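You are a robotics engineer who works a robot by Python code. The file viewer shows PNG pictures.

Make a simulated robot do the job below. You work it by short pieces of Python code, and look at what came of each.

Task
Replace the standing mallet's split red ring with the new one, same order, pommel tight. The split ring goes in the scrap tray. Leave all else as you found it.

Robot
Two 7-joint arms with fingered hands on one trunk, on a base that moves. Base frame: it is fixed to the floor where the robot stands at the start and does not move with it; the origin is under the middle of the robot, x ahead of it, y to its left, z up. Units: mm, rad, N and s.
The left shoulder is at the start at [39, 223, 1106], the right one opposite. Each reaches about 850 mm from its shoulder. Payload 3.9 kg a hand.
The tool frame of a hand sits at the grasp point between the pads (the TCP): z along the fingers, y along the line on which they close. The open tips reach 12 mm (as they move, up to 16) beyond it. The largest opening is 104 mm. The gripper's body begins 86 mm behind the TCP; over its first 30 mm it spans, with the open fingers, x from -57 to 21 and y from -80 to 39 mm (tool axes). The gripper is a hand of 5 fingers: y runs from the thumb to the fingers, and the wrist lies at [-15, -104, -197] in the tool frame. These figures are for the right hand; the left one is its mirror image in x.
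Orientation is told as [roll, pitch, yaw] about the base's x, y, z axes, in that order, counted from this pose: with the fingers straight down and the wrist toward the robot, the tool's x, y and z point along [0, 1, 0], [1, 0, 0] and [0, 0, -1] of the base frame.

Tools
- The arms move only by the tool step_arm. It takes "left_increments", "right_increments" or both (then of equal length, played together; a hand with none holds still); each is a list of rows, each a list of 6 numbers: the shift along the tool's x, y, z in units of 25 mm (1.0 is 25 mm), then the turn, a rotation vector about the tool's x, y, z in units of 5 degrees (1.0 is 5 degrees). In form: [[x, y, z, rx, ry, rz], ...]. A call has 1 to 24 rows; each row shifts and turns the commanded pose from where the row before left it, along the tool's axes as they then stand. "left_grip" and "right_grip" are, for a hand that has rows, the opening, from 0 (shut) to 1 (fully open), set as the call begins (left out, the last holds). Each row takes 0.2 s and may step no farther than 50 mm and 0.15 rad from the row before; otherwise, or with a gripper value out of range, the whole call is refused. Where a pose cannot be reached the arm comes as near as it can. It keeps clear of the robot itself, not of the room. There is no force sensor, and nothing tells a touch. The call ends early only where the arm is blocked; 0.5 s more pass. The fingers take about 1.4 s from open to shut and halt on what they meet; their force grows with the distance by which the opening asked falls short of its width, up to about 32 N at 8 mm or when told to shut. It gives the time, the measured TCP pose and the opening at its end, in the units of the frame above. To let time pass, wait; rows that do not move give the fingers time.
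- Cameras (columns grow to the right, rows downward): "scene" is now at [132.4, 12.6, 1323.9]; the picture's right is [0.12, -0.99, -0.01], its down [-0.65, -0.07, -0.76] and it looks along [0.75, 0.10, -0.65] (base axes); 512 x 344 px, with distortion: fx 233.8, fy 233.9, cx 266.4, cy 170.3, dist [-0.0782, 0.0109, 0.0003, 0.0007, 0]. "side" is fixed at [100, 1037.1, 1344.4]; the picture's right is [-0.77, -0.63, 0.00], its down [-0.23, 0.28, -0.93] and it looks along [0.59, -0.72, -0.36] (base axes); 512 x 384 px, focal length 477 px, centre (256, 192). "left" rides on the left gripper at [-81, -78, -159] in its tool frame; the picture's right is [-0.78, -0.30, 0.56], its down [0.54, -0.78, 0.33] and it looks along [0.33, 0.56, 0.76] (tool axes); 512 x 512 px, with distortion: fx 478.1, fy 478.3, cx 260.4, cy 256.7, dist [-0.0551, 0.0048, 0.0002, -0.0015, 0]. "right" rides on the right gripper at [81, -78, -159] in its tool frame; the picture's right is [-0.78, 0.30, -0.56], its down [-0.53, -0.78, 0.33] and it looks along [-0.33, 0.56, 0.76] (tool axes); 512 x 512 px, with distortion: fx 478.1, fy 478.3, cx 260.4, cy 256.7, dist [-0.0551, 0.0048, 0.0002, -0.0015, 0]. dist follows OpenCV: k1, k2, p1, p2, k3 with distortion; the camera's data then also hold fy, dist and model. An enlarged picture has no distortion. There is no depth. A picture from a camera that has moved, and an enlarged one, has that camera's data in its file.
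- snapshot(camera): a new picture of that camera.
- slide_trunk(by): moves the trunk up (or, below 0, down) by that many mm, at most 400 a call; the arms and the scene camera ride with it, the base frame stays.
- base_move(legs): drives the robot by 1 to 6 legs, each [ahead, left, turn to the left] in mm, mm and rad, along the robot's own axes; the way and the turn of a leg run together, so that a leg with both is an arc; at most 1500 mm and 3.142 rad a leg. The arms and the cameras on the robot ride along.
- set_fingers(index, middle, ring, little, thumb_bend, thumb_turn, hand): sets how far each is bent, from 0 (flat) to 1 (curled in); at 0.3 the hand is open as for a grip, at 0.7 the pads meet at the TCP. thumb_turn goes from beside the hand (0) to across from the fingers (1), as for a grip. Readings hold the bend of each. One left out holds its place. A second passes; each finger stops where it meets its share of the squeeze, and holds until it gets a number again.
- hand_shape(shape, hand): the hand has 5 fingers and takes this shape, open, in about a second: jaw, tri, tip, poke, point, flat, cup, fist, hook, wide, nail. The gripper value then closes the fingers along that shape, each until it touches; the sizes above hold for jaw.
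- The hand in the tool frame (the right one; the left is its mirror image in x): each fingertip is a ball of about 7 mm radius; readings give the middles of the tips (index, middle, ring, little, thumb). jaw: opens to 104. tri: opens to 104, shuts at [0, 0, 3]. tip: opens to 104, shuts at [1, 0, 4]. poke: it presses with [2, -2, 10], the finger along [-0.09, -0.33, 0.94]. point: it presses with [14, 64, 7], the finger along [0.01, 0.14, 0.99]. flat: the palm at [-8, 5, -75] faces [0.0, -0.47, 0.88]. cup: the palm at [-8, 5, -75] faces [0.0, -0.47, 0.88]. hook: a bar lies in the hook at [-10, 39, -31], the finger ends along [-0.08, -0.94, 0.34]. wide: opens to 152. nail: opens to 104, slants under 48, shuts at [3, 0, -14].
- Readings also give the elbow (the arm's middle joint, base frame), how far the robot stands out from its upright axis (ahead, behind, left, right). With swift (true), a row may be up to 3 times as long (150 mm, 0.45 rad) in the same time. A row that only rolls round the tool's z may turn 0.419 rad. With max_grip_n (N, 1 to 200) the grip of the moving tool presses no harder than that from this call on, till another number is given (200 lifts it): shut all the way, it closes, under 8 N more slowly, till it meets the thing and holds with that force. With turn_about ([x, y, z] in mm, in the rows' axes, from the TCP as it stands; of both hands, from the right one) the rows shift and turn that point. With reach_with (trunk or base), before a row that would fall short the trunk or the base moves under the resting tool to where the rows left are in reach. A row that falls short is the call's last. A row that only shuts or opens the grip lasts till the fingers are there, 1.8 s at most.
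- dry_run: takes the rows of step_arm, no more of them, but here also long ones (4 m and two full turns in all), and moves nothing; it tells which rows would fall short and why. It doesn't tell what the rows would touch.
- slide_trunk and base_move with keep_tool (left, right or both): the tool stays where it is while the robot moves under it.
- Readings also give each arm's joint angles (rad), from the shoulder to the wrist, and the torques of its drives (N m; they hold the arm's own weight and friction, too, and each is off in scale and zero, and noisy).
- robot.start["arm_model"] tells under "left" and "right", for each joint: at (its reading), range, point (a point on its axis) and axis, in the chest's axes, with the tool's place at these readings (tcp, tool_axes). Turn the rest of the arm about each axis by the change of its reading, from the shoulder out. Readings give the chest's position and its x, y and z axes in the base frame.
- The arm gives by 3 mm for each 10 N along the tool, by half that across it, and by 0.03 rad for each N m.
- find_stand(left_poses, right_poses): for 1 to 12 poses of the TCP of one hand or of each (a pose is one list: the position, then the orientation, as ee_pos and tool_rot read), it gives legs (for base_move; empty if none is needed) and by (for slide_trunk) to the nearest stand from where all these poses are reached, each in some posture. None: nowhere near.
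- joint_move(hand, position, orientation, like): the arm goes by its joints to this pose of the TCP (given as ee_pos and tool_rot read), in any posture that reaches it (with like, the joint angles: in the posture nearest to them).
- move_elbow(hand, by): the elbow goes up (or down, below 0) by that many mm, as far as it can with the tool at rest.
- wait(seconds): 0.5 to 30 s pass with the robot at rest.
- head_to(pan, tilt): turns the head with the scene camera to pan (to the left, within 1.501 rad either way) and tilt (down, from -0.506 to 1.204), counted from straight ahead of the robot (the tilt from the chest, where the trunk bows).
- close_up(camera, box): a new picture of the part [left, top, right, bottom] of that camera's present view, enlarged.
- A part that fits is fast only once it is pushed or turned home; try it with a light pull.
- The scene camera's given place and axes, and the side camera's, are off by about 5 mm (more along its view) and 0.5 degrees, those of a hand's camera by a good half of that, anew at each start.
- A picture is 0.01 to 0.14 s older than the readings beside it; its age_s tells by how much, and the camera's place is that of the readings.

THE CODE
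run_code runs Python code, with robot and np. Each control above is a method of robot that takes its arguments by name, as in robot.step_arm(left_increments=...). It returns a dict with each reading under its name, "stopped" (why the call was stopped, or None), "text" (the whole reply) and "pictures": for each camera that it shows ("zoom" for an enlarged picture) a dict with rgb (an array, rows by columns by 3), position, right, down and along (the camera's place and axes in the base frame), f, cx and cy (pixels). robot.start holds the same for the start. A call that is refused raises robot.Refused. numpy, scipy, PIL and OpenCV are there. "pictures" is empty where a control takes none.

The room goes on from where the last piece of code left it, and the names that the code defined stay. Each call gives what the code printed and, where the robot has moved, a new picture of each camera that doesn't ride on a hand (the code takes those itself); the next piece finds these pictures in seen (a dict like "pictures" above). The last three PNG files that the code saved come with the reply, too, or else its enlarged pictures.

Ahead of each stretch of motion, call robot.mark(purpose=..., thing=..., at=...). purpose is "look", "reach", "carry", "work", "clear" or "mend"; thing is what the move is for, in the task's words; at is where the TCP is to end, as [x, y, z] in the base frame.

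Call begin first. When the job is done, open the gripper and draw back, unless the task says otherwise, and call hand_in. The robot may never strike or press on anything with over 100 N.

Request:
begin()

```text
The code runs in /workdir/runs/start0.
time_s: 0.0
left_ee_pos: [422.9, 386.3, 1207.2]
left_tool_rot: [-0.001, -0.002, 0.003]
left_grip_width: 103.6
left_shape: jaw
left_bend: [0.3, 0.3, 0.3, 0.3, 0.3, 0.97]
left_fingertips: [[-6.7, 57.9, 2.8], [10.9, 58.7, 3.8], [28.1, 59.4, 0.5], [42.9, 57.0, -18.9], [-0.3, -58.9, 1.8]]
left_joint angles: [0.052, 2.087, 0.609, 1.698, 1.944, -1.381, 0.41]
left_joint torques: [6.8, 10.47, 4.83, -3.4, -0.27, 0.92, 0.19]
left_elbow: [62.0, 500.1, 1278.4]
right_ee_pos: [433.1, -54.5, 1208.3]
right_tool_rot: [0.0, 0.0, 0.0]
right_grip_width: 103.7
right_shape: jaw
right_bend: [0.3, 0.3, 0.3, 0.3, 0.3, 0.97]
right_fingertips: [[6.0, 58.3, 3.5], [-10.2, 59.2, 4.0], [-28.0, 59.2, 0.4], [-42.3, 57.0, -18.9], [-0.4, -59.0, 2.3]]
right_joint angles: [2.358, 0.456, -1.417, 1.71, 1.634, -1.735, 1.264]
right_joint torques: [14.03, -1.14, 4.23, -5.65, -0.78, 0.35, 0.01]
right_elbow: [273.7, -349.4, 1298.3]
trunk travel left (down, up): [-225.0, 166.0]
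robot x, y, heading: [-1.4, 0.1, 0.003]
stands out: [509.0, 405.0, 580.0, 413.0]
chest position: [-0.5, 1.6, 1108.9]
chest axes: [[0.9949, -0.0001, -0.1007], [0.0, 1.0, -0.0014], [0.1007, 0.0013, 0.9949]]
head pan, tilt: [0.119, 0.609]
at 0 s; pictures: scene, side
```

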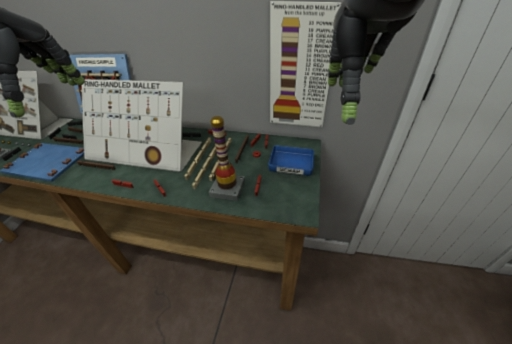

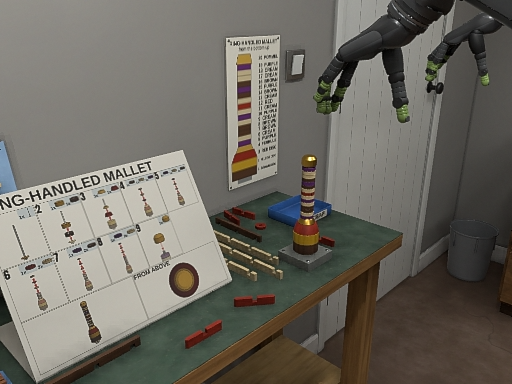

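```python
import cv2, json
from PIL import Image
print(robot.start.keys())
def save(p,name):
    Image.fromarray(p['rgb']).save(name)
r=robot.close_up(camera='side',box=[270,140,350,280]); z1=r['pictures']['zoom']; save(z1,'a.png'); print(r['text'], z1['rgb'].shape)
r=robot.close_up(camera='scene',box=[260,0,345,130]); z2=r['pictures']['zoom']; save(z2,'b.png')
r=robot.close_up(camera='scene',box=[175,110,320,210]); z3=r['pictures']['zoom']; save(z3,'c.png')
print({k:v for k,v in z3.items() if k!='rgb'})
print(robot.start['arm_model'])
```

```text
dict_keys(['stopped', 'text', 'time_s', 'left_ee_pos', 'left_tool_rot', 'left_grip_width', 'left_shape', 'left_bend', 'left_fingertips', 'left_joint angles', 'left_joint torques', 'left_elbow', 'right_ee_pos', 'right_tool_rot', 'right_grip_width', 'right_shape', 'right_bend', 'right_fingertips', 'right_joint angles', 'right_joint torques', 'right_elbow', 'trunk travel left (down, up)', 'robot x, y, heading', 'stands out', 'chest position', 'chest axes', 'head pan, tilt', 'pictures', 'arm_model'])
2.74 times; it has an f, cx and cy of its own (384, 512, 3)
{'position': array([ 132.4,   12.6, 1323.9]), 'right': array([ 0.1183, -0.9929, -0.0106]), 'down': array([-0.6478, -0.069 , -0.7587]), 'along': array([ 0.7526,  0.0966, -0.6513]), 'f': 795.3, 'cx': 322.2, 'cy': 208.5, 'age_s': 0.033}
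{'left': {'at': [0.05288, 2.08759, 0.60842, 1.69803, 1.9443, -1.38056, 0.40963], 'range': [[-1.15192, 2.96706], [-0.40143, 2.56563], [-2.56563, 2.56563], [0.03491, 2.51327], [-2.86234, 2.86234], [-2.00713, 2.00713], [-3.00197, 3.00197]], 'point': [[39.2, 152.0, 0.8], [39.2, 221.6, 0.9], [36.6, 306.9, 49.5], [46.4, 500.5, 173.7], [124.3, 479.2, 230.6], [286.7, 398.8, 327.7], [324.1, 398.9, 287.4]], 'axis': [[0.0001, -1.0, -0.0013], [0.9986, 0.0001, 0.0534], [0.0265, -0.8688, -0.4945], [0.6088, 0.4064, -0.6814], [-0.7899, 0.391, -0.4725], [-0.2913, -0.9172, -0.2719], [-0.6793, -0.0018, 0.7338]], 'slides': [False, False, False, False, False, False, False], 'tcp': [410.6, 384.2, 142.0], 'tool_axes': [[-0.0011, 1.0, 0.0014], [0.9949, 0.0009, 0.1009], [0.1009, 0.0015, -0.9949]]}, 'right': {'at': [2.35811, 0.45518, -1.41773, 1.71025, 1.63293, -1.73503, 1.26397], 'range': [[-1.15192, 2.96706], [-0.40143, 2.56563], [-2.56563, 2.56563], [0.03491, 2.51327], [-2.86234, 2.86234], [-2.00713, 2.00713], [-3.00197, 3.00197]], 'point': [[39.3, -155.0, 0.4], [39.3, -224.5, 0.3], [101.6, -267.8, 62.8], [250.8, -351.1, 217.0], [274.4, -266.4, 262.1], [296.6, -73.2, 328.8], [334.0, -73.1, 288.4]], 'axis': [[0.0001, -1.0, -0.0013], [0.7089, 0.001, -0.7053], [0.6335, -0.4404, 0.6361], [-0.7479, -0.1379, 0.6493], [0.1083, 0.9397, 0.3243], [0.7002, -0.3037, 0.6462], [0.6785, 0.0014, -0.7346]], 'slides': [False, False, False, False, False, False, False], 'tcp': [420.3, -57.8, 143.0], 'tool_axes': [[0.0003, 1.0, 0.0022], [0.995, -0.0005, 0.0998], [0.0998, 0.0021, -0.995]]}}
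at 0 s; pictures: a.png, b.png, c.png
```

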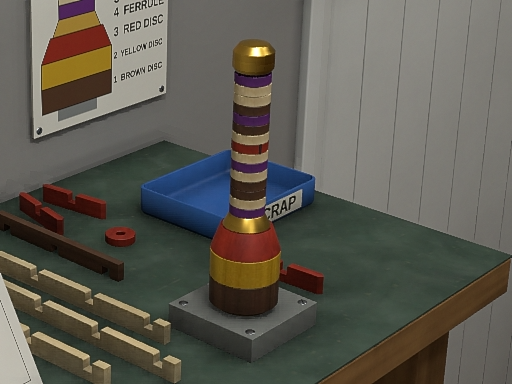

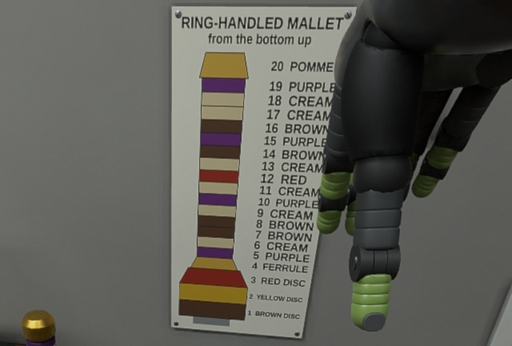

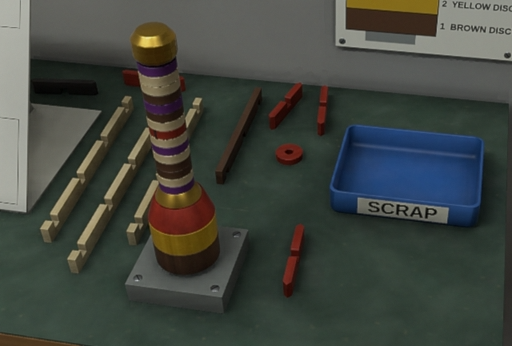

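```python
r=robot.close_up(camera='scene',box=[75,75,190,175]); save(r['pictures']['zoom'],'a.png')
r=robot.close_up(camera='side',box=[0,150,235,384]); save(r['pictures']['zoom'],'b.png')
r=robot.close_up(camera='side',box=[280,150,340,225]); zs=r['pictures']['zoom']; save(zs,'c.png'); print({k:v for k,v in zs.items() if k!='rgb'})
```

```text
{'position': array([ 100. , 1037.1, 1344.4]), 'right': array([-0.7732, -0.6341,  0.    ]), 'down': array([-0.2268,  0.2765, -0.9339]), 'along': array([ 0.5922, -0.7221, -0.3576]), 'f': 2442.7, 'cx': -20.5, 'cy': 215.0, 'age_s': 0.125}
at 0 s; pictures: a.png, b.png, c.png
```

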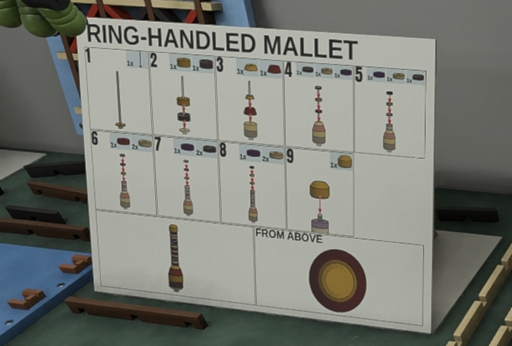

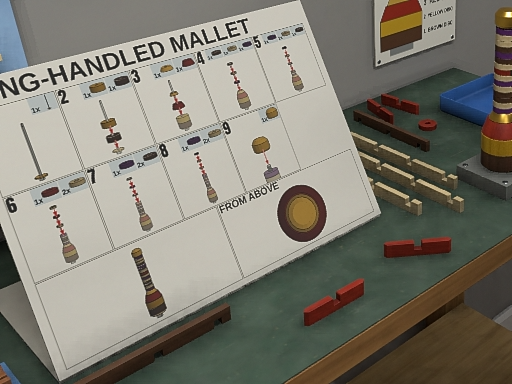

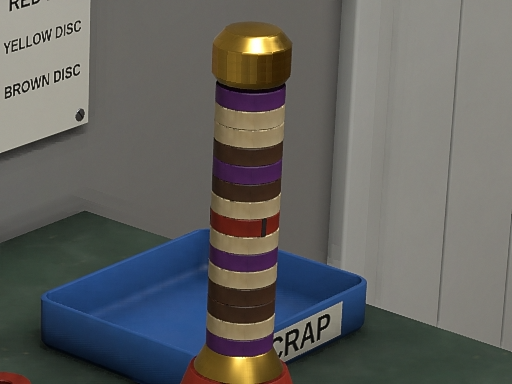

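```python
r=robot.close_up(camera='side',box=[140,225,195,275]); save(r['pictures']['zoom'],'a.png')
r=robot.close_up(camera='side',box=[0,200,80,270]); save(r['pictures']['zoom'],'b.png')
r=robot.close_up(camera='side',box=[220,30,290,195]); save(r['pictures']['zoom'],'c.png')
```

```text
at 0 s; pictures: a.png, b.png, c.png
```

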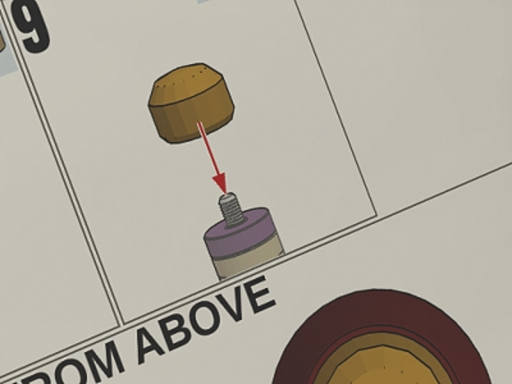

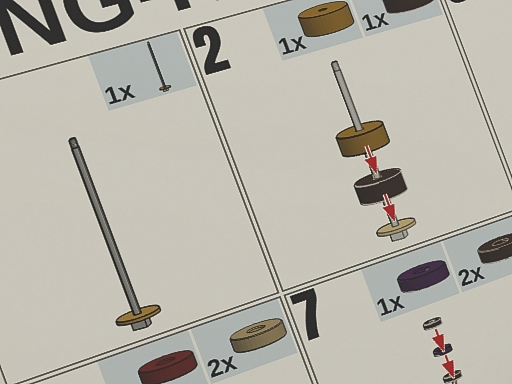

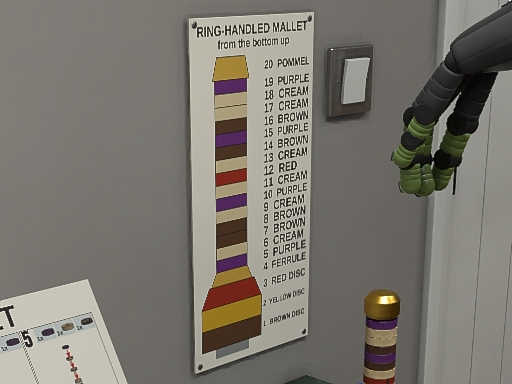

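```python
def ray(p,u,v):
    if 'dist' in p and p.get('dist') is not None:
        K=np.array([[p['f'],0,p['cx']],[0,p.get('fy',p['f']),p['cy']],[0,0,1]])
        x,y=cv2.undistortPoints(np.array([[[u,v]]],float),K,np.array(p['dist'],float)).ravel()
    else:
        x,y=(u-p['cx'])/p['f'],(v-p['cy'])/p['f']
    d=np.array(p['along'])+x*np.array(p['right'])+y*np.array(p['down'])
    return np.array(p['position'],float),d/np.linalg.norm(d)
def tri(*obs):
    A=np.zeros((3,3));b=np.zeros(3);rs=[ray(*o) for o in obs]
    for o,d in rs:
        M=np.eye(3)-np.outer(d,d);A+=M;b+=M@o
    X=np.linalg.solve(A,b)
    return X.round(1),[round(float(np.linalg.norm(np.cross(X-o,d))),1) for o,d in rs]
def onz(p,u,v,z):
    o,d=ray(p,u,v);return (o+d*(z-o[2])/d[2]).round(1)
def proj(p,X):
    X=np.atleast_2d(X).astype(float)-np.array(p['position'])
    c=np.stack([X@np.array(p['right']),X@np.array(p['down']),X@np.array(p['along'])],1)
    if 'dist' in p and p.get('dist') is not None:
        K=np.array([[p['f'],0,p['cx']],[0,p.get('fy',p['f']),p['cy']],[0,0,1]])
        return cv2.projectPoints(c,np.zeros(3),np.zeros(3),K,np.array(p['dist'],float))[0].reshape(-1,2)
    return np.stack([p['cx']+p['f']*c[:,0]/c[:,2],p['cy']+p['f']*c[:,1]/c[:,2]],1)
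def zoom(cam,box): return robot.close_up(camera=cam,box=[int(round(b)) for b in box])['pictures']['zoom']
def show(p,name,s=2,grid=50):
    im=cv2.resize(p['rgb'],None,fx=s,fy=s,interpolation=cv2.INTER_CUBIC)
    if grid:
        H,W=p['rgb'].shape[:2]
        for u in range(0,W,grid):
            cv2.line(im,(int((u+.5)*s),0),(int((u+.5)*s),8),(0,255,255),1);cv2.putText(im,str(u),(int(u*s)+2,20),0,0.4,(0,255,255),1)
        for v in range(0,H,grid):
            cv2.line(im,(0,int((v+.5)*s)),(8,int((v+.5)*s)),(0,255,255),1);cv2.putText(im,str(v),(10,int(v*s)+5),0,0.4,(0,255,255),1)
    Image.fromarray(im).save(name)
S1=zoom('scene',[180,112,310,204]); show(S1,'a.png')
D1=zoom('side',[225,150,385,280]); show(D1,'b.png')
r=robot.snapshot(camera='scene'); print({k:v for k,v in r['pictures']['scene'].items() if k!='rgb'})
```

```text
{'position': array([ 132.4,   12.6, 1323.9]), 'right': array([ 0.1183, -0.9929, -0.0106]), 'down': array([-0.6478, -0.069 , -0.7587]), 'along': array([ 0.7526,  0.0966, -0.6513]), 'f': 233.8, 'cx': 266.4, 'cy': 170.3, 'fy': 233.9, 'dist': array([-0.0782,  0.0109,  0.0003,  0.0007,  0.    ]), 'model': 'radial', 'age_s': 0.033}
at 0 s; pictures: a.png, b.png
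```

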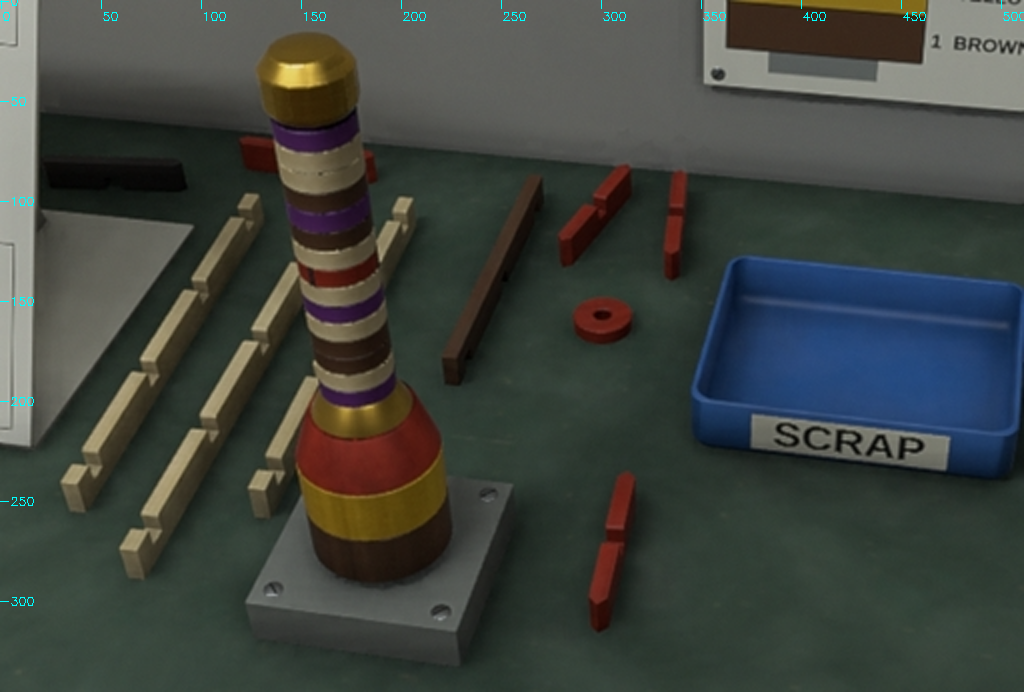

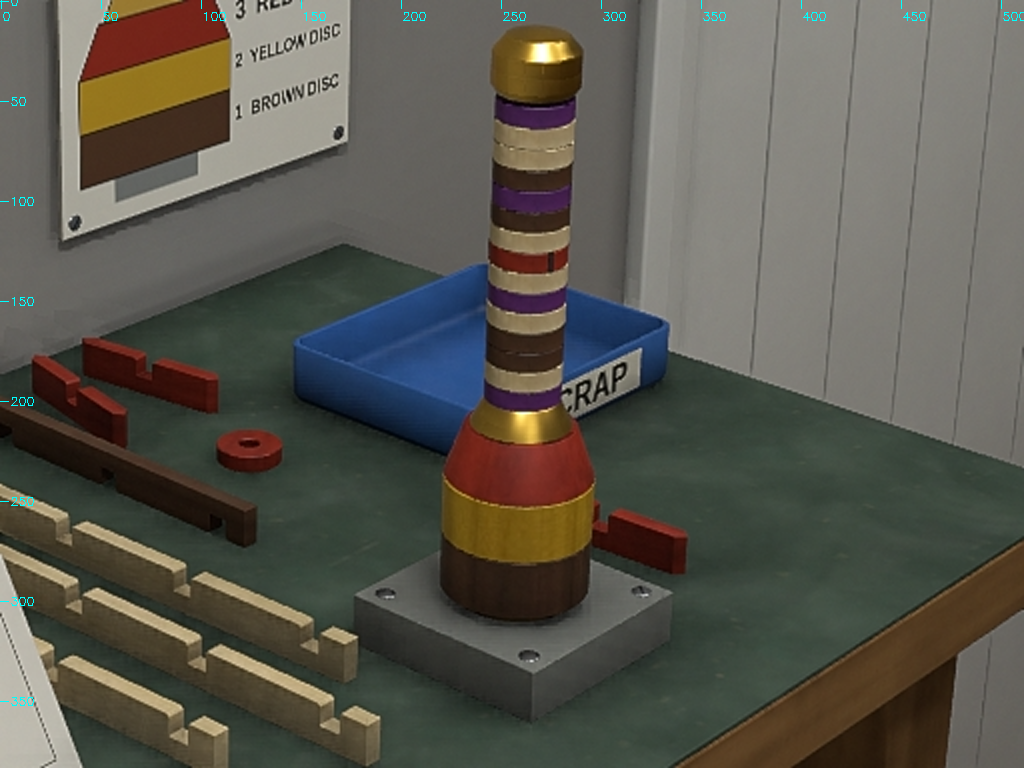

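```python
def T2(a,b,s=2): return tri((S1,(a[0]+.5)/s-.5,(a[1]+.5)/s-.5),(D1,(b[0]+.5)/s-.5,(b[1]+.5)/s-.5))
print('pommel top',T2((307,48),(538,35)))
print('new ring top',T2((602,315),(249,443)))
print('screw FL',T2((273,589),(529,657)))
print('screw FR',T2((441,612),(641,591)))
print('plate FL top',T2((247,602),(533,671)))
print('plate FL bot',T2((253,638),(531,719)))
print('plate FR top',T2((460,630),(673,592)))
print('plate FR bot',T2((459,665),(670,638)))
print('split',T2((312,277),(551,262)))
print('brown bar end bottom',T2((445,382),(247,546)))
print('red near',T2((592,629),(679,574)))
print('cream3 end',T2((255,517),(346,683)))
print('tray BL',T2((738,258),(296,343)))
print('tray FR',T2((1016,433),(668,324)))
```

```text
pommel top (array([ 637.8,  199.5, 1048.5]), [0.8, 0.8])
new ring top (array([822.1, 137.1, 807.5]), [1.4, 1.4])
screw FL (array([604.7, 239.2, 820.2]), [0.6, 0.6])
screw FR (array([599.2, 168. , 820.8]), [0.8, 0.8])
plate FL top (array([597. , 247.7, 820.3]), [1.1, 1.1])
plate FL bot (array([596.2, 248.4, 800.1]), [1.4, 1.4])
plate FR top (array([590.6, 158.6, 819.8]), [0.3, 0.3])
plate FR bot (array([589.4, 160.5, 800.4]), [0.4, 0.4])
split (array([623.4, 206.3, 965.1]), [1.0, 1.0])
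brown bar end bottom (array([768., 206., 801.]), [0.8, 0.8])
red near (array([615.3, 110.2, 800. ]), [0.4, 0.4])
cream3 end (array([667.3, 269.8, 799.5]), [1.1, 1.1])
tray BL (array([847.3,  71.3, 828.7]), [0.9, 0.9])
tray FR (array([726.2, -62.7, 827.8]), [0.4, 0.4])
at 0 s; pictures: none, as the robot has not moved
```

```python
L0=robot.snapshot(camera='left')['pictures']['left']; R0=robot.snapshot(camera='right')['pictures']['right']
Image.fromarray(np.hstack([L0['rgb'],R0['rgb']])).save('a.png')
H1=zoom('side',[305,0,465,130]); show(H1,'b.png')
sc=robot.snapshot(camera='scene')['pictures']['scene']; sd=robot.snapshot(camera='side')['pictures']['side']
show(sc,'c.png')
print({k:v for k,v in L0.items() if k!='rgb'})
```

```text
{'position': array([ 345.1,  307.4, 1366.8]), 'right': array([-0.2949, -0.7777, -0.5551]), 'down': array([-0.7772,  0.5331, -0.3341]), 'along': array([ 0.5558,  0.3329, -0.7618]), 'f': 478.1, 'cx': 260.4, 'cy': 256.7, 'fy': 478.3, 'dist': array([-0.0551,  0.0048,  0.0002, -0.0015,  0.    ]), 'model': 'radial', 'age_s': 0.033}
at 0 s; pictures: a.png, b.png, c.png
```

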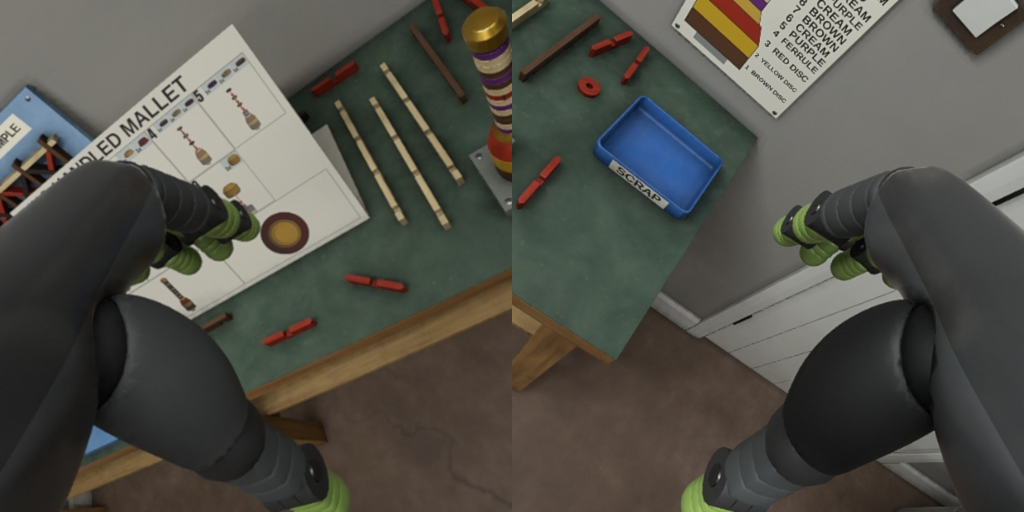

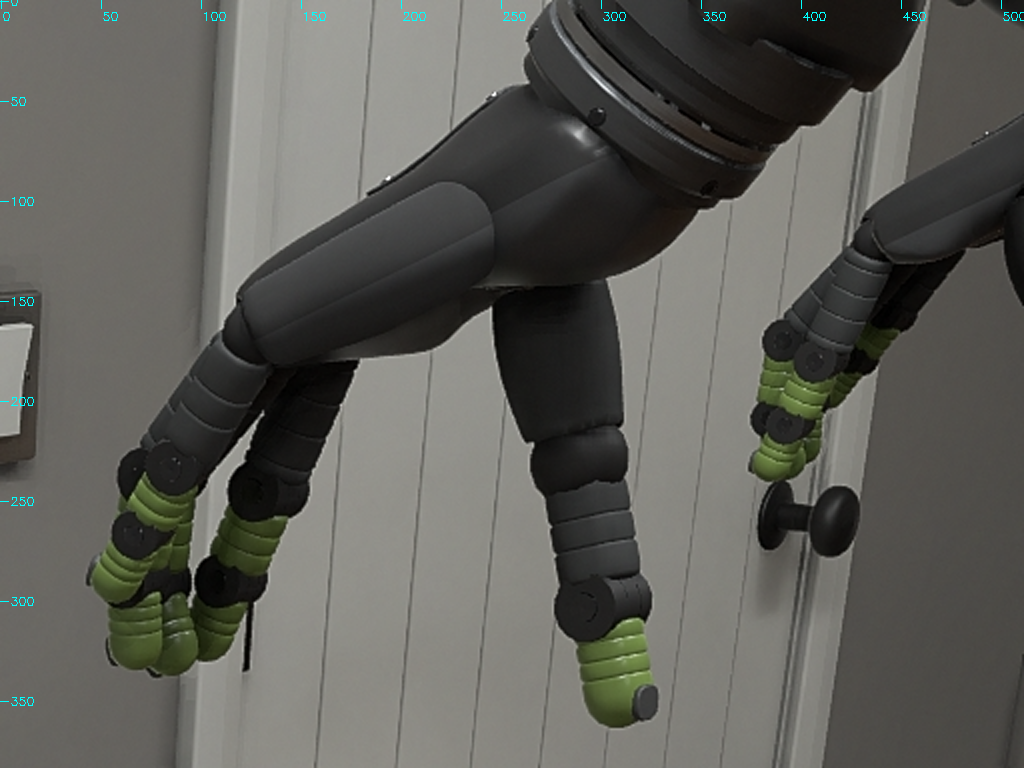

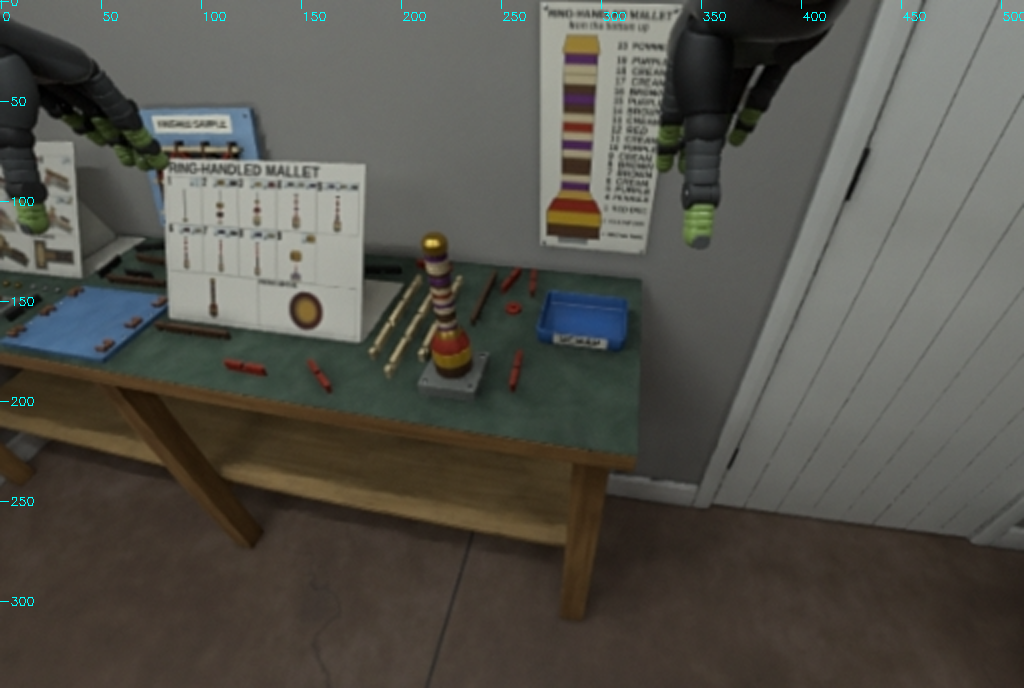

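```python
from scipy.spatial.transform import Rotation as Rot
from scipy.optimize import least_squares
h=lambda a:((a[0]+.5)/2-.5,(a[1]+.5)/2-.5)
print('edge',onz(sc,*h((636,453)),800),onz(sc,*h((10,348)),800),'back',onz(sc,*h((641,279)),800),onz(sc,*h((400,259)),800))
print('board TR',tri((sc,*h((365,164))),(sd,182,151)),'BR',tri((sc,*h((361,341))),(sd,231,279)))
print('side edge',onz(sd,402,233,800),onz(sd,180,380,800))
print('tray',[onz(S1,*h(p),829) for p in [(738,258),(694,400),(1016,433)]])
R0m=np.array([[0,1,0],[1,0,0],[0,0,-1.]]).T
def Rtool(rpy): return Rot.from_euler('xyz',rpy).as_matrix()@R0m
def rpy_of(R): return Rot.from_matrix(R@R0m.T).as_euler('xyz')
AM=robot.start['arm_model']
def fk(side,q,full=False):
    m=AM[side];R=np.eye(3);t=np.zeros(3);pts=[]
    for i in range(7):
        p=np.array(m['point'][i]);a=np.array(m['axis'][i]);a=a/np.linalg.norm(a)
        pts.append(R@p+t)
        Ri=Rot.from_rotvec(a*(q[i]-m['at'][i])).as_matrix()
        t=t+R@(p-Ri@p);R=R@Ri
    P=R@np.array(m['tcp'])+t;Rt=R@np.array(m['tool_axes']).T
    return (P,Rt,np.array(pts)) if full else (P,Rt)
st=robot.start
C=np.array(st['chest axes']).T;cp=np.array(st['chest position'])
for s in ['left','right']:
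    P,Rt,pts=fk(s,st[s+'_joint angles'],True);print(C@P+cp,rpy_of(C@Rt));print((pts@C.T+cp).round())
for yaw in np.arange(-3,3.1,0.5):
    r=robot.find_stand(right_poses=[[638,200,1036,0,0,float(yaw)]]);print(yaw,r['text'][:200])
```

```text
edge [522.3 -74.9 800. ] [ 612.5 1081.1  800. ] back [ 954. -105.  800.] [982.1 415.  800. ]
board TR (array([ 846.5,  376.3, 1061.1]), [0.3, 0.3]) BR (array([701.5, 386.9, 805.9]), [1.2, 1.2])
side edge [517.9 -72.4 800. ] [569.7 652.9 800. ]
tray [array([845.4,  71.2, 829. ]), array([731.9,  80.7, 829. ]), array([724.1, -62.5, 829. ])]
[ 422.34054948  386.00045948 1208.02202588] [-0.00030142  0.00045185  0.00122514]
[[  39.  154. 1106.]
 [  39.  223. 1106.]
 [  41.  309. 1154.]
 [  63.  502. 1276.]
 [ 147.  481. 1325.]
 [ 318.  401. 1405.]
 [ 351.  401. 1361.]]
[ 431.91920045  -56.19017118 1209.12505346] [ 0.00216477  0.00172583 -0.00056526]
[[  39. -153. 1106.]
 [  39. -223. 1106.]
 [ 107. -266. 1161.]
 [ 271. -349. 1300.]
 [ 299. -265. 1342.]
 [ 328.  -72. 1407.]
 [ 361.  -72. 1363.]]
-3.0 legs: [[300.0, 225.0, 0.0]]
by: 0.0
-2.5 legs: [[300.0, 225.0, 0.0]]
by: 0.0
-2.0 legs: [[225.0, 300.0, 0.0]]
by: 0.0
-1.5 legs: [[225.0, 225.0, 0.0]]
by: 0.0
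-1.0 legs: [[150.0, 225.0, 0.0]]
by: 0.0
-0.5 legs: [[150.0, 150.0, 0.0]]
by: 0.0
0.0 legs: [[150.0, 75.0, 0.0]]
by: 0.0
0.5 legs: [[150.0, 75.0, 0.0]]
by: 0.0
1.0 legs: [[150.0, 75.0, 0.0]]
by: 0.0
1.5 legs: [[150.0, 150.0, 0.0]]
by: 0.0
2.0 legs: [[225.0, 150.0, 0.0]]
by: 0.0
2.5 legs: [[225.0, 225.0, 0.0]]
by: 0.0
3.0 legs: [[300.0, 150.0, 0.0]]
by: 0.0
at 0 s; pictures: scene, side
```

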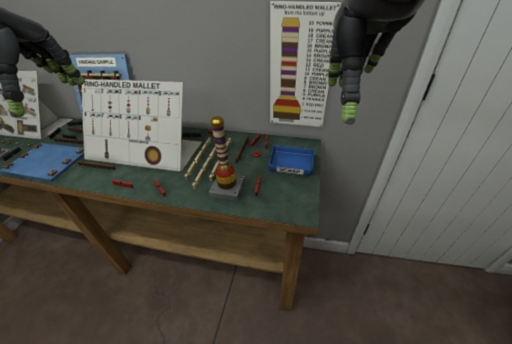

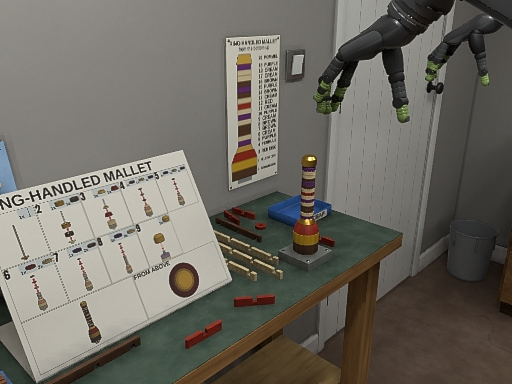

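```python
def ik(side,P,R,q0,cp_,C_,w=0.02,marg=0.08):
    rng=np.array(AM[side]['range']);lo=rng[:,0]+marg;hi=rng[:,1]-marg
    Pc=C_.T@(np.array(P)-cp_);Rc=C_.T@R
    q0=np.clip(q0,lo+1e-3,hi-1e-3)
    def f(q):
        p,r=fk(side,q)
        return np.r_[(p-Pc)/100,Rot.from_matrix(r@Rc.T).as_rotvec(),w*(q-q0)]
    s=least_squares(f,q0,bounds=(lo,hi),xtol=1e-5,ftol=1e-6)
    e=f(s.x);return s.x,np.linalg.norm(e[:3])*100,np.linalg.norm(e[3:6])
import time
t0=time.time()
for dx,dy,dz in [(150,200,0),(200,200,0),(200,200,100),(150,200,100),(180,260,60),(180,140,60)]:
    c=cp+[dx,dy,dz]
    q,e,er=ik('right',[638,200,1036],Rtool([0,0,0.4]),np.array(st['right_joint angles']),c,C)
    out=[]
    for sg in (1,-1):
        qq=q.copy();y=0.4
        while abs(y)<4:
            qn,e,er=ik('right',[638,200,1036],Rtool([0,0,y+sg*0.2]),qq,c,C)
            if e>1 or er>0.01:break
            qq=qn;y+=sg*0.2
        out.append((round(y,2),qq.round(2)))
    e2=[round(ik('right',p,Rtool([0,0,yw]),q,c,C)[1],1) for p,yw in [([822,137,795],0.3),([822,137,795],1.2),([785,5,815],0)]]
    print(dx,dy,dz,out,e2)
print(time.time()-t0)
```

```text
150 200 0 [(2.8, array([ 1.99,  0.  , -1.83,  0.74,  2.57, -1.93, -1.96])), (-1.8, array([ 2.32, -0.29, -2.32,  0.96,  2.34, -1.93,  2.64]))] [np.float64(0.0), np.float64(0.2), np.float64(0.0)]
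200 200 0 [(3.2, array([ 2.13, -0.01, -2.  ,  0.99,  2.68, -1.93, -2.25])), (-2.0, array([ 2.39, -0.25, -2.29,  1.14,  2.5 , -1.91,  2.92]))] [np.float64(0.0), np.float64(0.1), np.float64(0.0)]
200 200 100 [(4.0, array([ 2.01, -0.12, -2.03,  1.13,  2.26, -1.93, -2.89])), (-1.8, array([ 2.24, -0.24, -2.27,  1.31,  2.3 , -1.7 ,  2.92]))] [np.float64(0.0), np.float64(0.1), np.float64(0.0)]
150 200 100 [(3.6, array([ 2.02, -0.29, -2.48,  0.7 ,  2.73, -1.93, -2.92])), (-2.0, array([ 2.07, -0.26, -2.26,  0.95,  2.26, -1.88,  2.92]))] [np.float64(0.1), np.float64(3.5), np.float64(0.0)]
180 260 60 [(3.8, array([ 2.13, -0.  , -2.16,  1.14,  2.42, -1.93, -2.89])), (-2.0, array([ 2.32, -0.12, -2.36,  1.3 ,  2.39, -1.75,  2.92]))] [np.float64(0.0), np.float64(0.1), np.float64(0.0)]
180 140 60 [(3.2, array([ 1.99, -0.25, -2.11,  0.68,  2.7 , -1.93, -2.34])), (-1.6, array([ 2.13, -0.32, -2.03,  1.04,  2.04, -1.93,  2.75]))] [np.float64(0.0), np.float64(0.2), np.float64(0.0)]
3.250659227371216
at 0 s; pictures: none, as the robot has not moved
```

```python
print(robot.find_stand(right_poses=[[638,200,1036,0,0,y] for y in (-0.9,0,1.2,2.2)]+[[822,137,800,0,0,0.6],[785,5,830,0,0,0.3]],left_poses=[[638,200,975,0,0,-1.4],[638,200,1070,0,0,-1.4]])['text'])
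print(robot.find_stand(right_poses=[[1100,200,900,0,0,0]])['text'])
print('leg foot',onz(sc,*h((564,616)),0),onz(sc,*h((586,620)),0), onz(sc,*h((248,548)),0))
for x in (560,580):
    o,d=ray(sc,*h((400,545)));print(o+d*(x-o[0])/d[0])
```

```text
legs: [[225.0, 150.0, 0.0]]
by: 0.0
legs: [[450.0, 375.0, 0.0]]
by: 0.0
leg foot [573.   -1.5   0. ] [569.3 -59.2   0. ] [633.7 942.6   0. ]
[560.         366.23674696 342.48901357]
[580.         382.77728704 296.58578689]
at 0 s; pictures: scene, side
```

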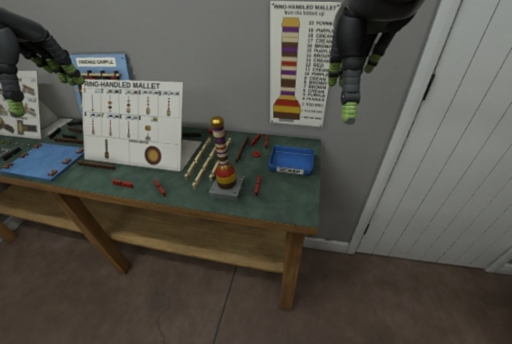

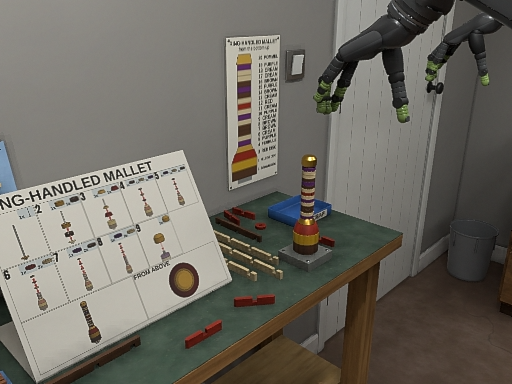

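```python
Dinit=zoom('side',[285,148,335,200]); Dinit2=zoom('side',[280,150,340,225])
robot.mark(purpose='reach',thing='pommel of the standing mallet',at=[613,166,1208])
r=robot.base_move(legs=[[180,220,0]]); print(r['text']); last=r
R1=robot.snapshot(camera='right')['pictures']['right']; L1=robot.snapshot(camera='left')['pictures']['left']
Image.fromarray(np.hstack([L1['rgb'],R1['rgb']])).save('a.png')
```

```text
time_s: 2.8
left_ee_pos: [611.3, 607.8, 1208.1]
left_tool_rot: [-0.002, 0.0, -0.002]
left_grip_width: 103.6
left_shape: jaw
left_bend: [0.3, 0.3, 0.3, 0.3, 0.3, 0.97]
left_fingertips: [[-6.7, 57.9, 2.8], [10.9, 58.7, 3.8], [28.1, 59.4, 0.5], [42.9, 57.0, -18.9], [-0.3, -58.9, 1.8]]
left_joint angles: [0.052, 2.087, 0.609, 1.698, 1.944, -1.381, 0.41]
left_joint torques: [7.05, 9.94, 4.68, -3.38, -0.36, 0.93, 0.13]
left_elbow: [252.2, 724.1, 1279.0]
right_ee_pos: [618.7, 165.4, 1208.8]
right_tool_rot: [-0.003, 0.002, -0.005]
right_grip_width: 103.7
right_shape: jaw
right_bend: [0.3, 0.3, 0.3, 0.3, 0.3, 0.97]
right_fingertips: [[6.0, 58.3, 3.5], [-10.2, 59.2, 4.0], [-28.0, 59.2, 0.4], [-42.3, 57.0, -18.9], [-0.4, -59.0, 2.3]]
right_joint angles: [2.358, 0.456, -1.417, 1.709, 1.634, -1.737, 1.264]
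right_joint torques: [13.98, -1.95, 4.27, -5.72, -0.78, 0.38, 0.07]
right_elbow: [458.5, -128.1, 1299.8]
trunk travel left (down, up): [-225.0, 166.0]
robot x, y, heading: [187.5, 221.7, -0.002]
stands out: [509.0, 405.0, 580.0, 414.0]
chest position: [185.7, 223.1, 1109.0]
chest axes: [[0.9949, -0.0052, -0.1005], [0.0051, 1.0, -0.0009], [0.1005, 0.0004, 0.9949]]
head pan, tilt: [0.119, 0.609]
at 3 s; pictures: scene, side, a.png
```

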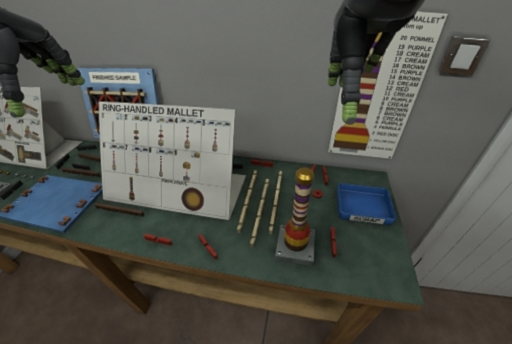

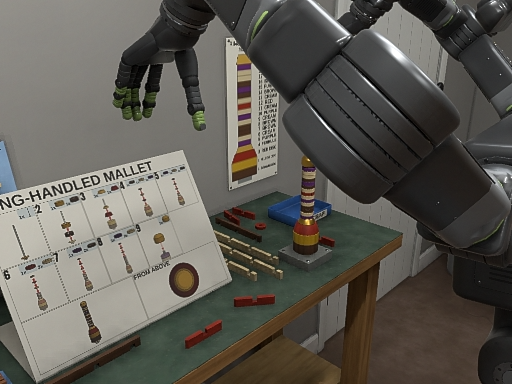

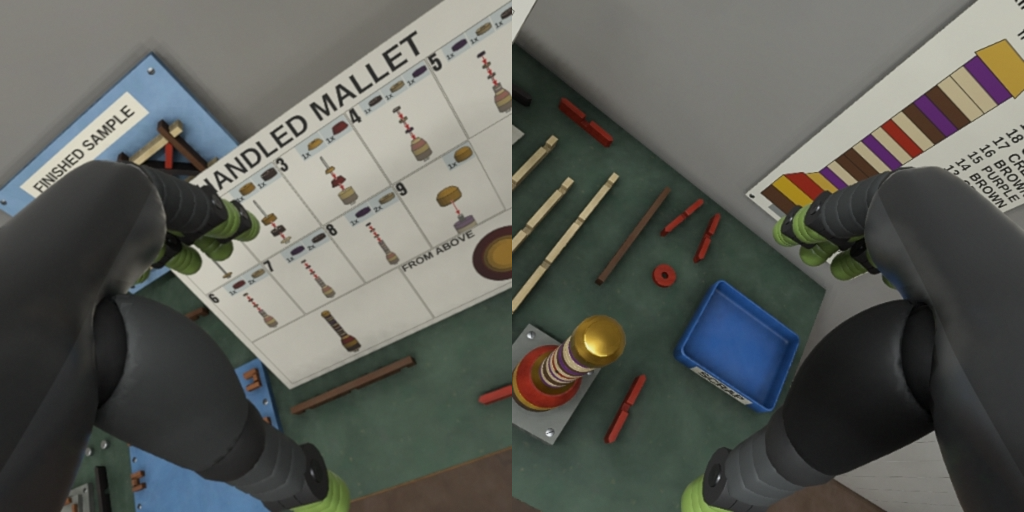

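```python
S2=zoom('scene',[255,160,355,265]); show(S2,'a.png')
R2=zoom('right',[0,250,200,450]); show(R2,'b.png')
show(Dinit2,'c.png')
print(S2['rgb'].shape,R2['rgb'].shape)
```

```text
(346, 512, 3) (512, 512, 3)
at 3 s; pictures: a.png, b.png, c.png
```

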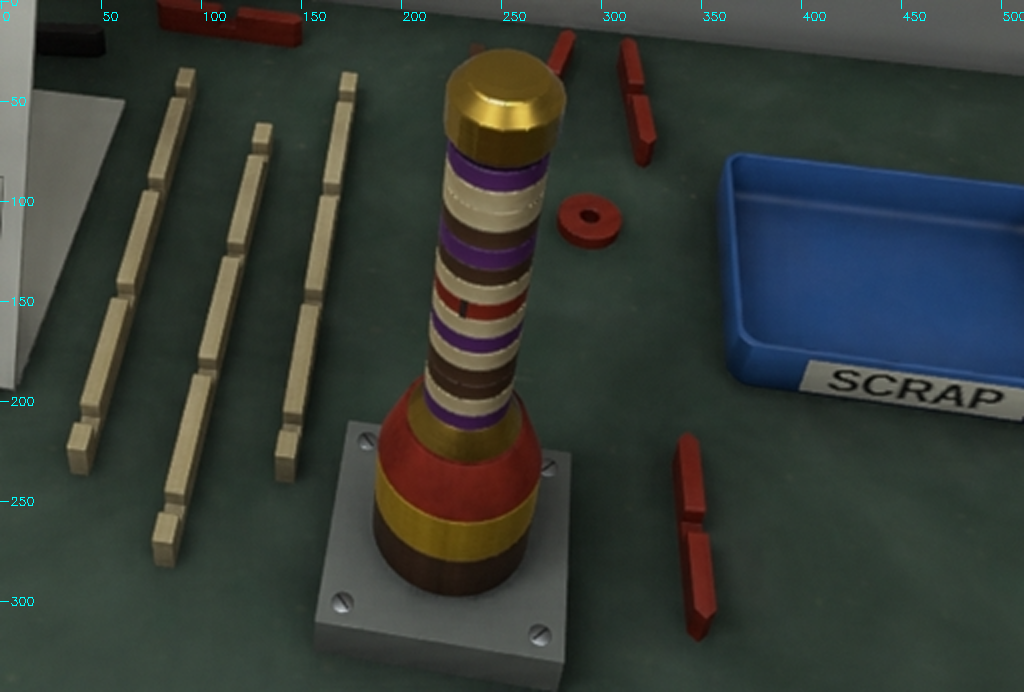

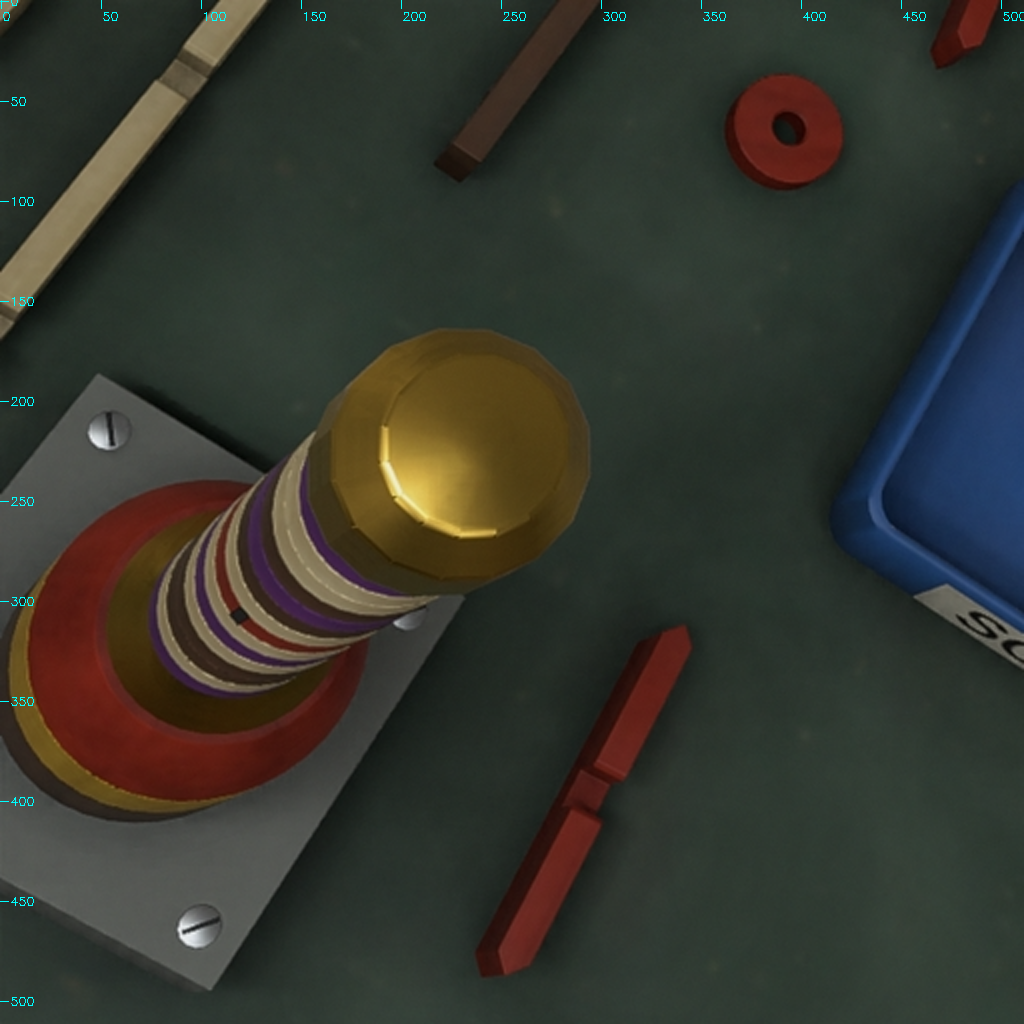

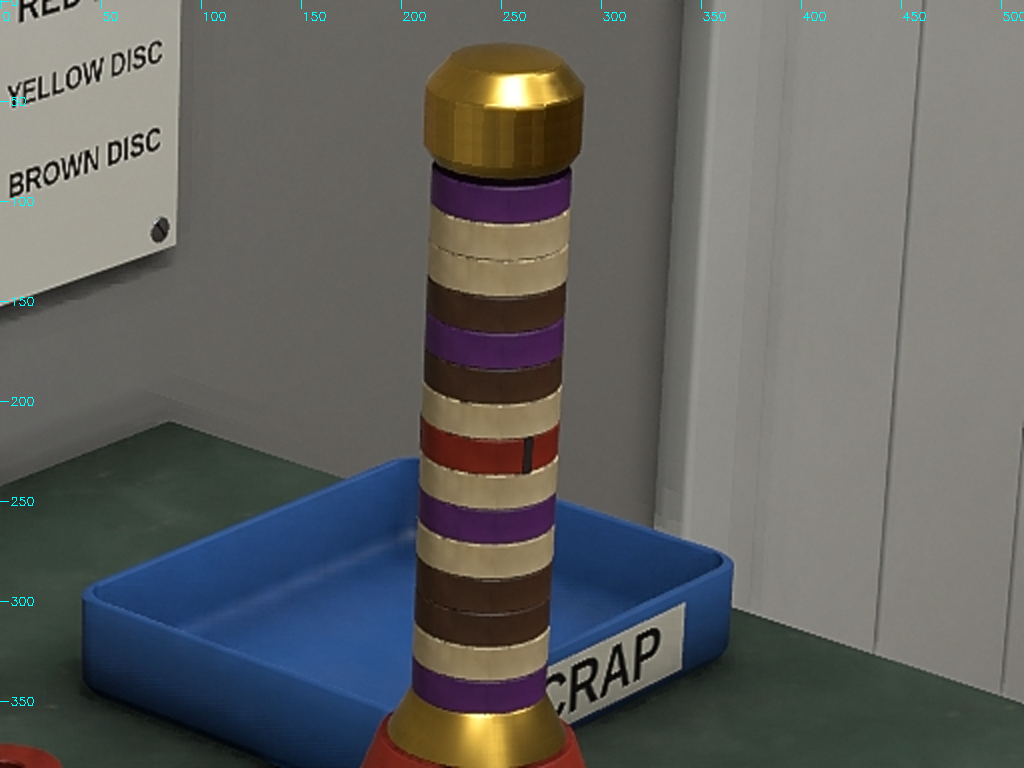

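```python
obs={ # name: list of (camid,pic,(u,v) in 2x display)
'ring':[('scene',S1,(602,315)),('side',D1,(249,443)),('scene',S2,(590,216)),('right',R2,(788,128))],
'sFL':[('scene',S1,(273,589)),('side',D1,(529,657)),('scene',S2,(342,602))],
'sFR':[('scene',S1,(441,612)),('side',D1,(641,591)),('scene',S2,(539,635)),('right',R2,(199,926))],
'sBL':[('side',D1,(385,594)),('scene',S2,(367,441)),('right',R2,(109,430))],
'sBR':[('scene',S1,(488,495)),('scene',S2,(547,467))],
'split':[('scene',S1,(312,277)),('side',Dinit2,(528,455)),('scene',S2,(463,309)),('right',R2,(238,616))],
'ptop':[('scene',S1,(306,52)),('side',Dinit2,(505,59)),('scene',S2,(506,78)),('right',R2,(474,443))],
'pFR':[('scene',S1,(460,630)),('side',D1,(673,592)),('scene',S2,(564,663)),('right',R2,(210,991))],
'pBL':[('side',D1,(354,596)),('scene',S2,(349,422)),('right',R2,(99,374))],
}
cams=['scene','side','right','left']
def corr(p,c):
    B=np.stack([p['right'],p['down'],p['along']],1)
    B2=B@Rot.from_rotvec(c[3:]).as_matrix()
    q=dict(p);q['position']=np.array(p['position'])+B@c[:3];q['right'],q['down'],q['along']=B2.T
    return q
def BA(obs,extra=None):
    names=list(obs)
    X0=np.array([tri(*[(p,*h(uv)) for c,p,uv in obs[n]])[0] for n in names])
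    sig={'scene':[3,3,5,.006,.006,.006],'side':[3,3,5,.006,.006,.006],'right':[1.8,1.8,3,.0035,.0035,.0035],'left':[1.8,1.8,3,.0035,.0035,.0035]}
    def f(x):
        cc={c:x[6*i:6*i+6] for i,c in enumerate(cams)};X=x[24:].reshape(-1,3);r=[]
        for c in cams:r+=list(cc[c]/sig[c])
        for n,Xn in zip(names,X):
            for c,p,uv in obs[n]:
                q=corr(p,cc[c]);d=np.linalg.norm(Xn-q['position'])
                r+=list((proj(q,Xn)[0]-h(uv))*d/p['f']/0.5)
        if extra:
            for c,p,uv,Xk in extra:
                q=corr(p,cc[c]);d=np.linalg.norm(Xk-q['position'])
                r+=list((proj(q,Xk)[0]-h(uv))*d/p['f']/0.5)
        return np.array(r)
    s=least_squares(f,np.r_[np.zeros(24),X0.ravel()],x_scale=np.r_[[1,1,1,.002,.002,.002]*4,np.ones(X0.size)])
    return {c:s.x[6*i:6*i+6] for i,c in enumerate(cams)},dict(zip(names,s.x[24:].reshape(-1,3))),s
CC,XX,s=BA(obs)
np.set_printoptions(suppress=True,precision=3,linewidth=160)
print(CC);print({k:v.round(1) for k,v in XX.items()});print(np.sqrt(np.mean(s.fun[24:]**2)))
print('plate centre',np.mean([XX[k] for k in ('sFL','sFR','sBL','sBR')],0))
show(Dinit,'a.png')
show(zoom('scene',[280,162,330,205]),'b.png')
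```

```text
{'scene': array([ 1.355, -0.805, -8.331,  0.003,  0.003,  0.002]), 'side': array([-1.405,  0.17 , -2.112,  0.   , -0.001, -0.004]), 'right': array([-0.453,  0.008,  2.561,  0.005, -0.002, -0.002]), 'left': array([ 0., -0.,  0.,  0.,  0.,  0.])}
{'ring': array([827.9, 133.9, 806.6]), 'sFL': array([607.4, 238.3, 820.2]), 'sFR': array([601.9, 166.4, 820.4]), 'sBL': array([679.3, 232.6, 820.1]), 'sBR': array([673.9, 161.2, 820.1]), 'split': array([626.9, 205.3, 965.6]), 'ptop': array([ 641.2,  199.3, 1049.6]), 'pFR': array([592.6, 157.6, 819.8]), 'pBL': array([688.6, 240.4, 819.2])}
0.4583451900410144
plate centre [640.629 199.629 820.195]
at 3 s; pictures: a.png, b.png
```

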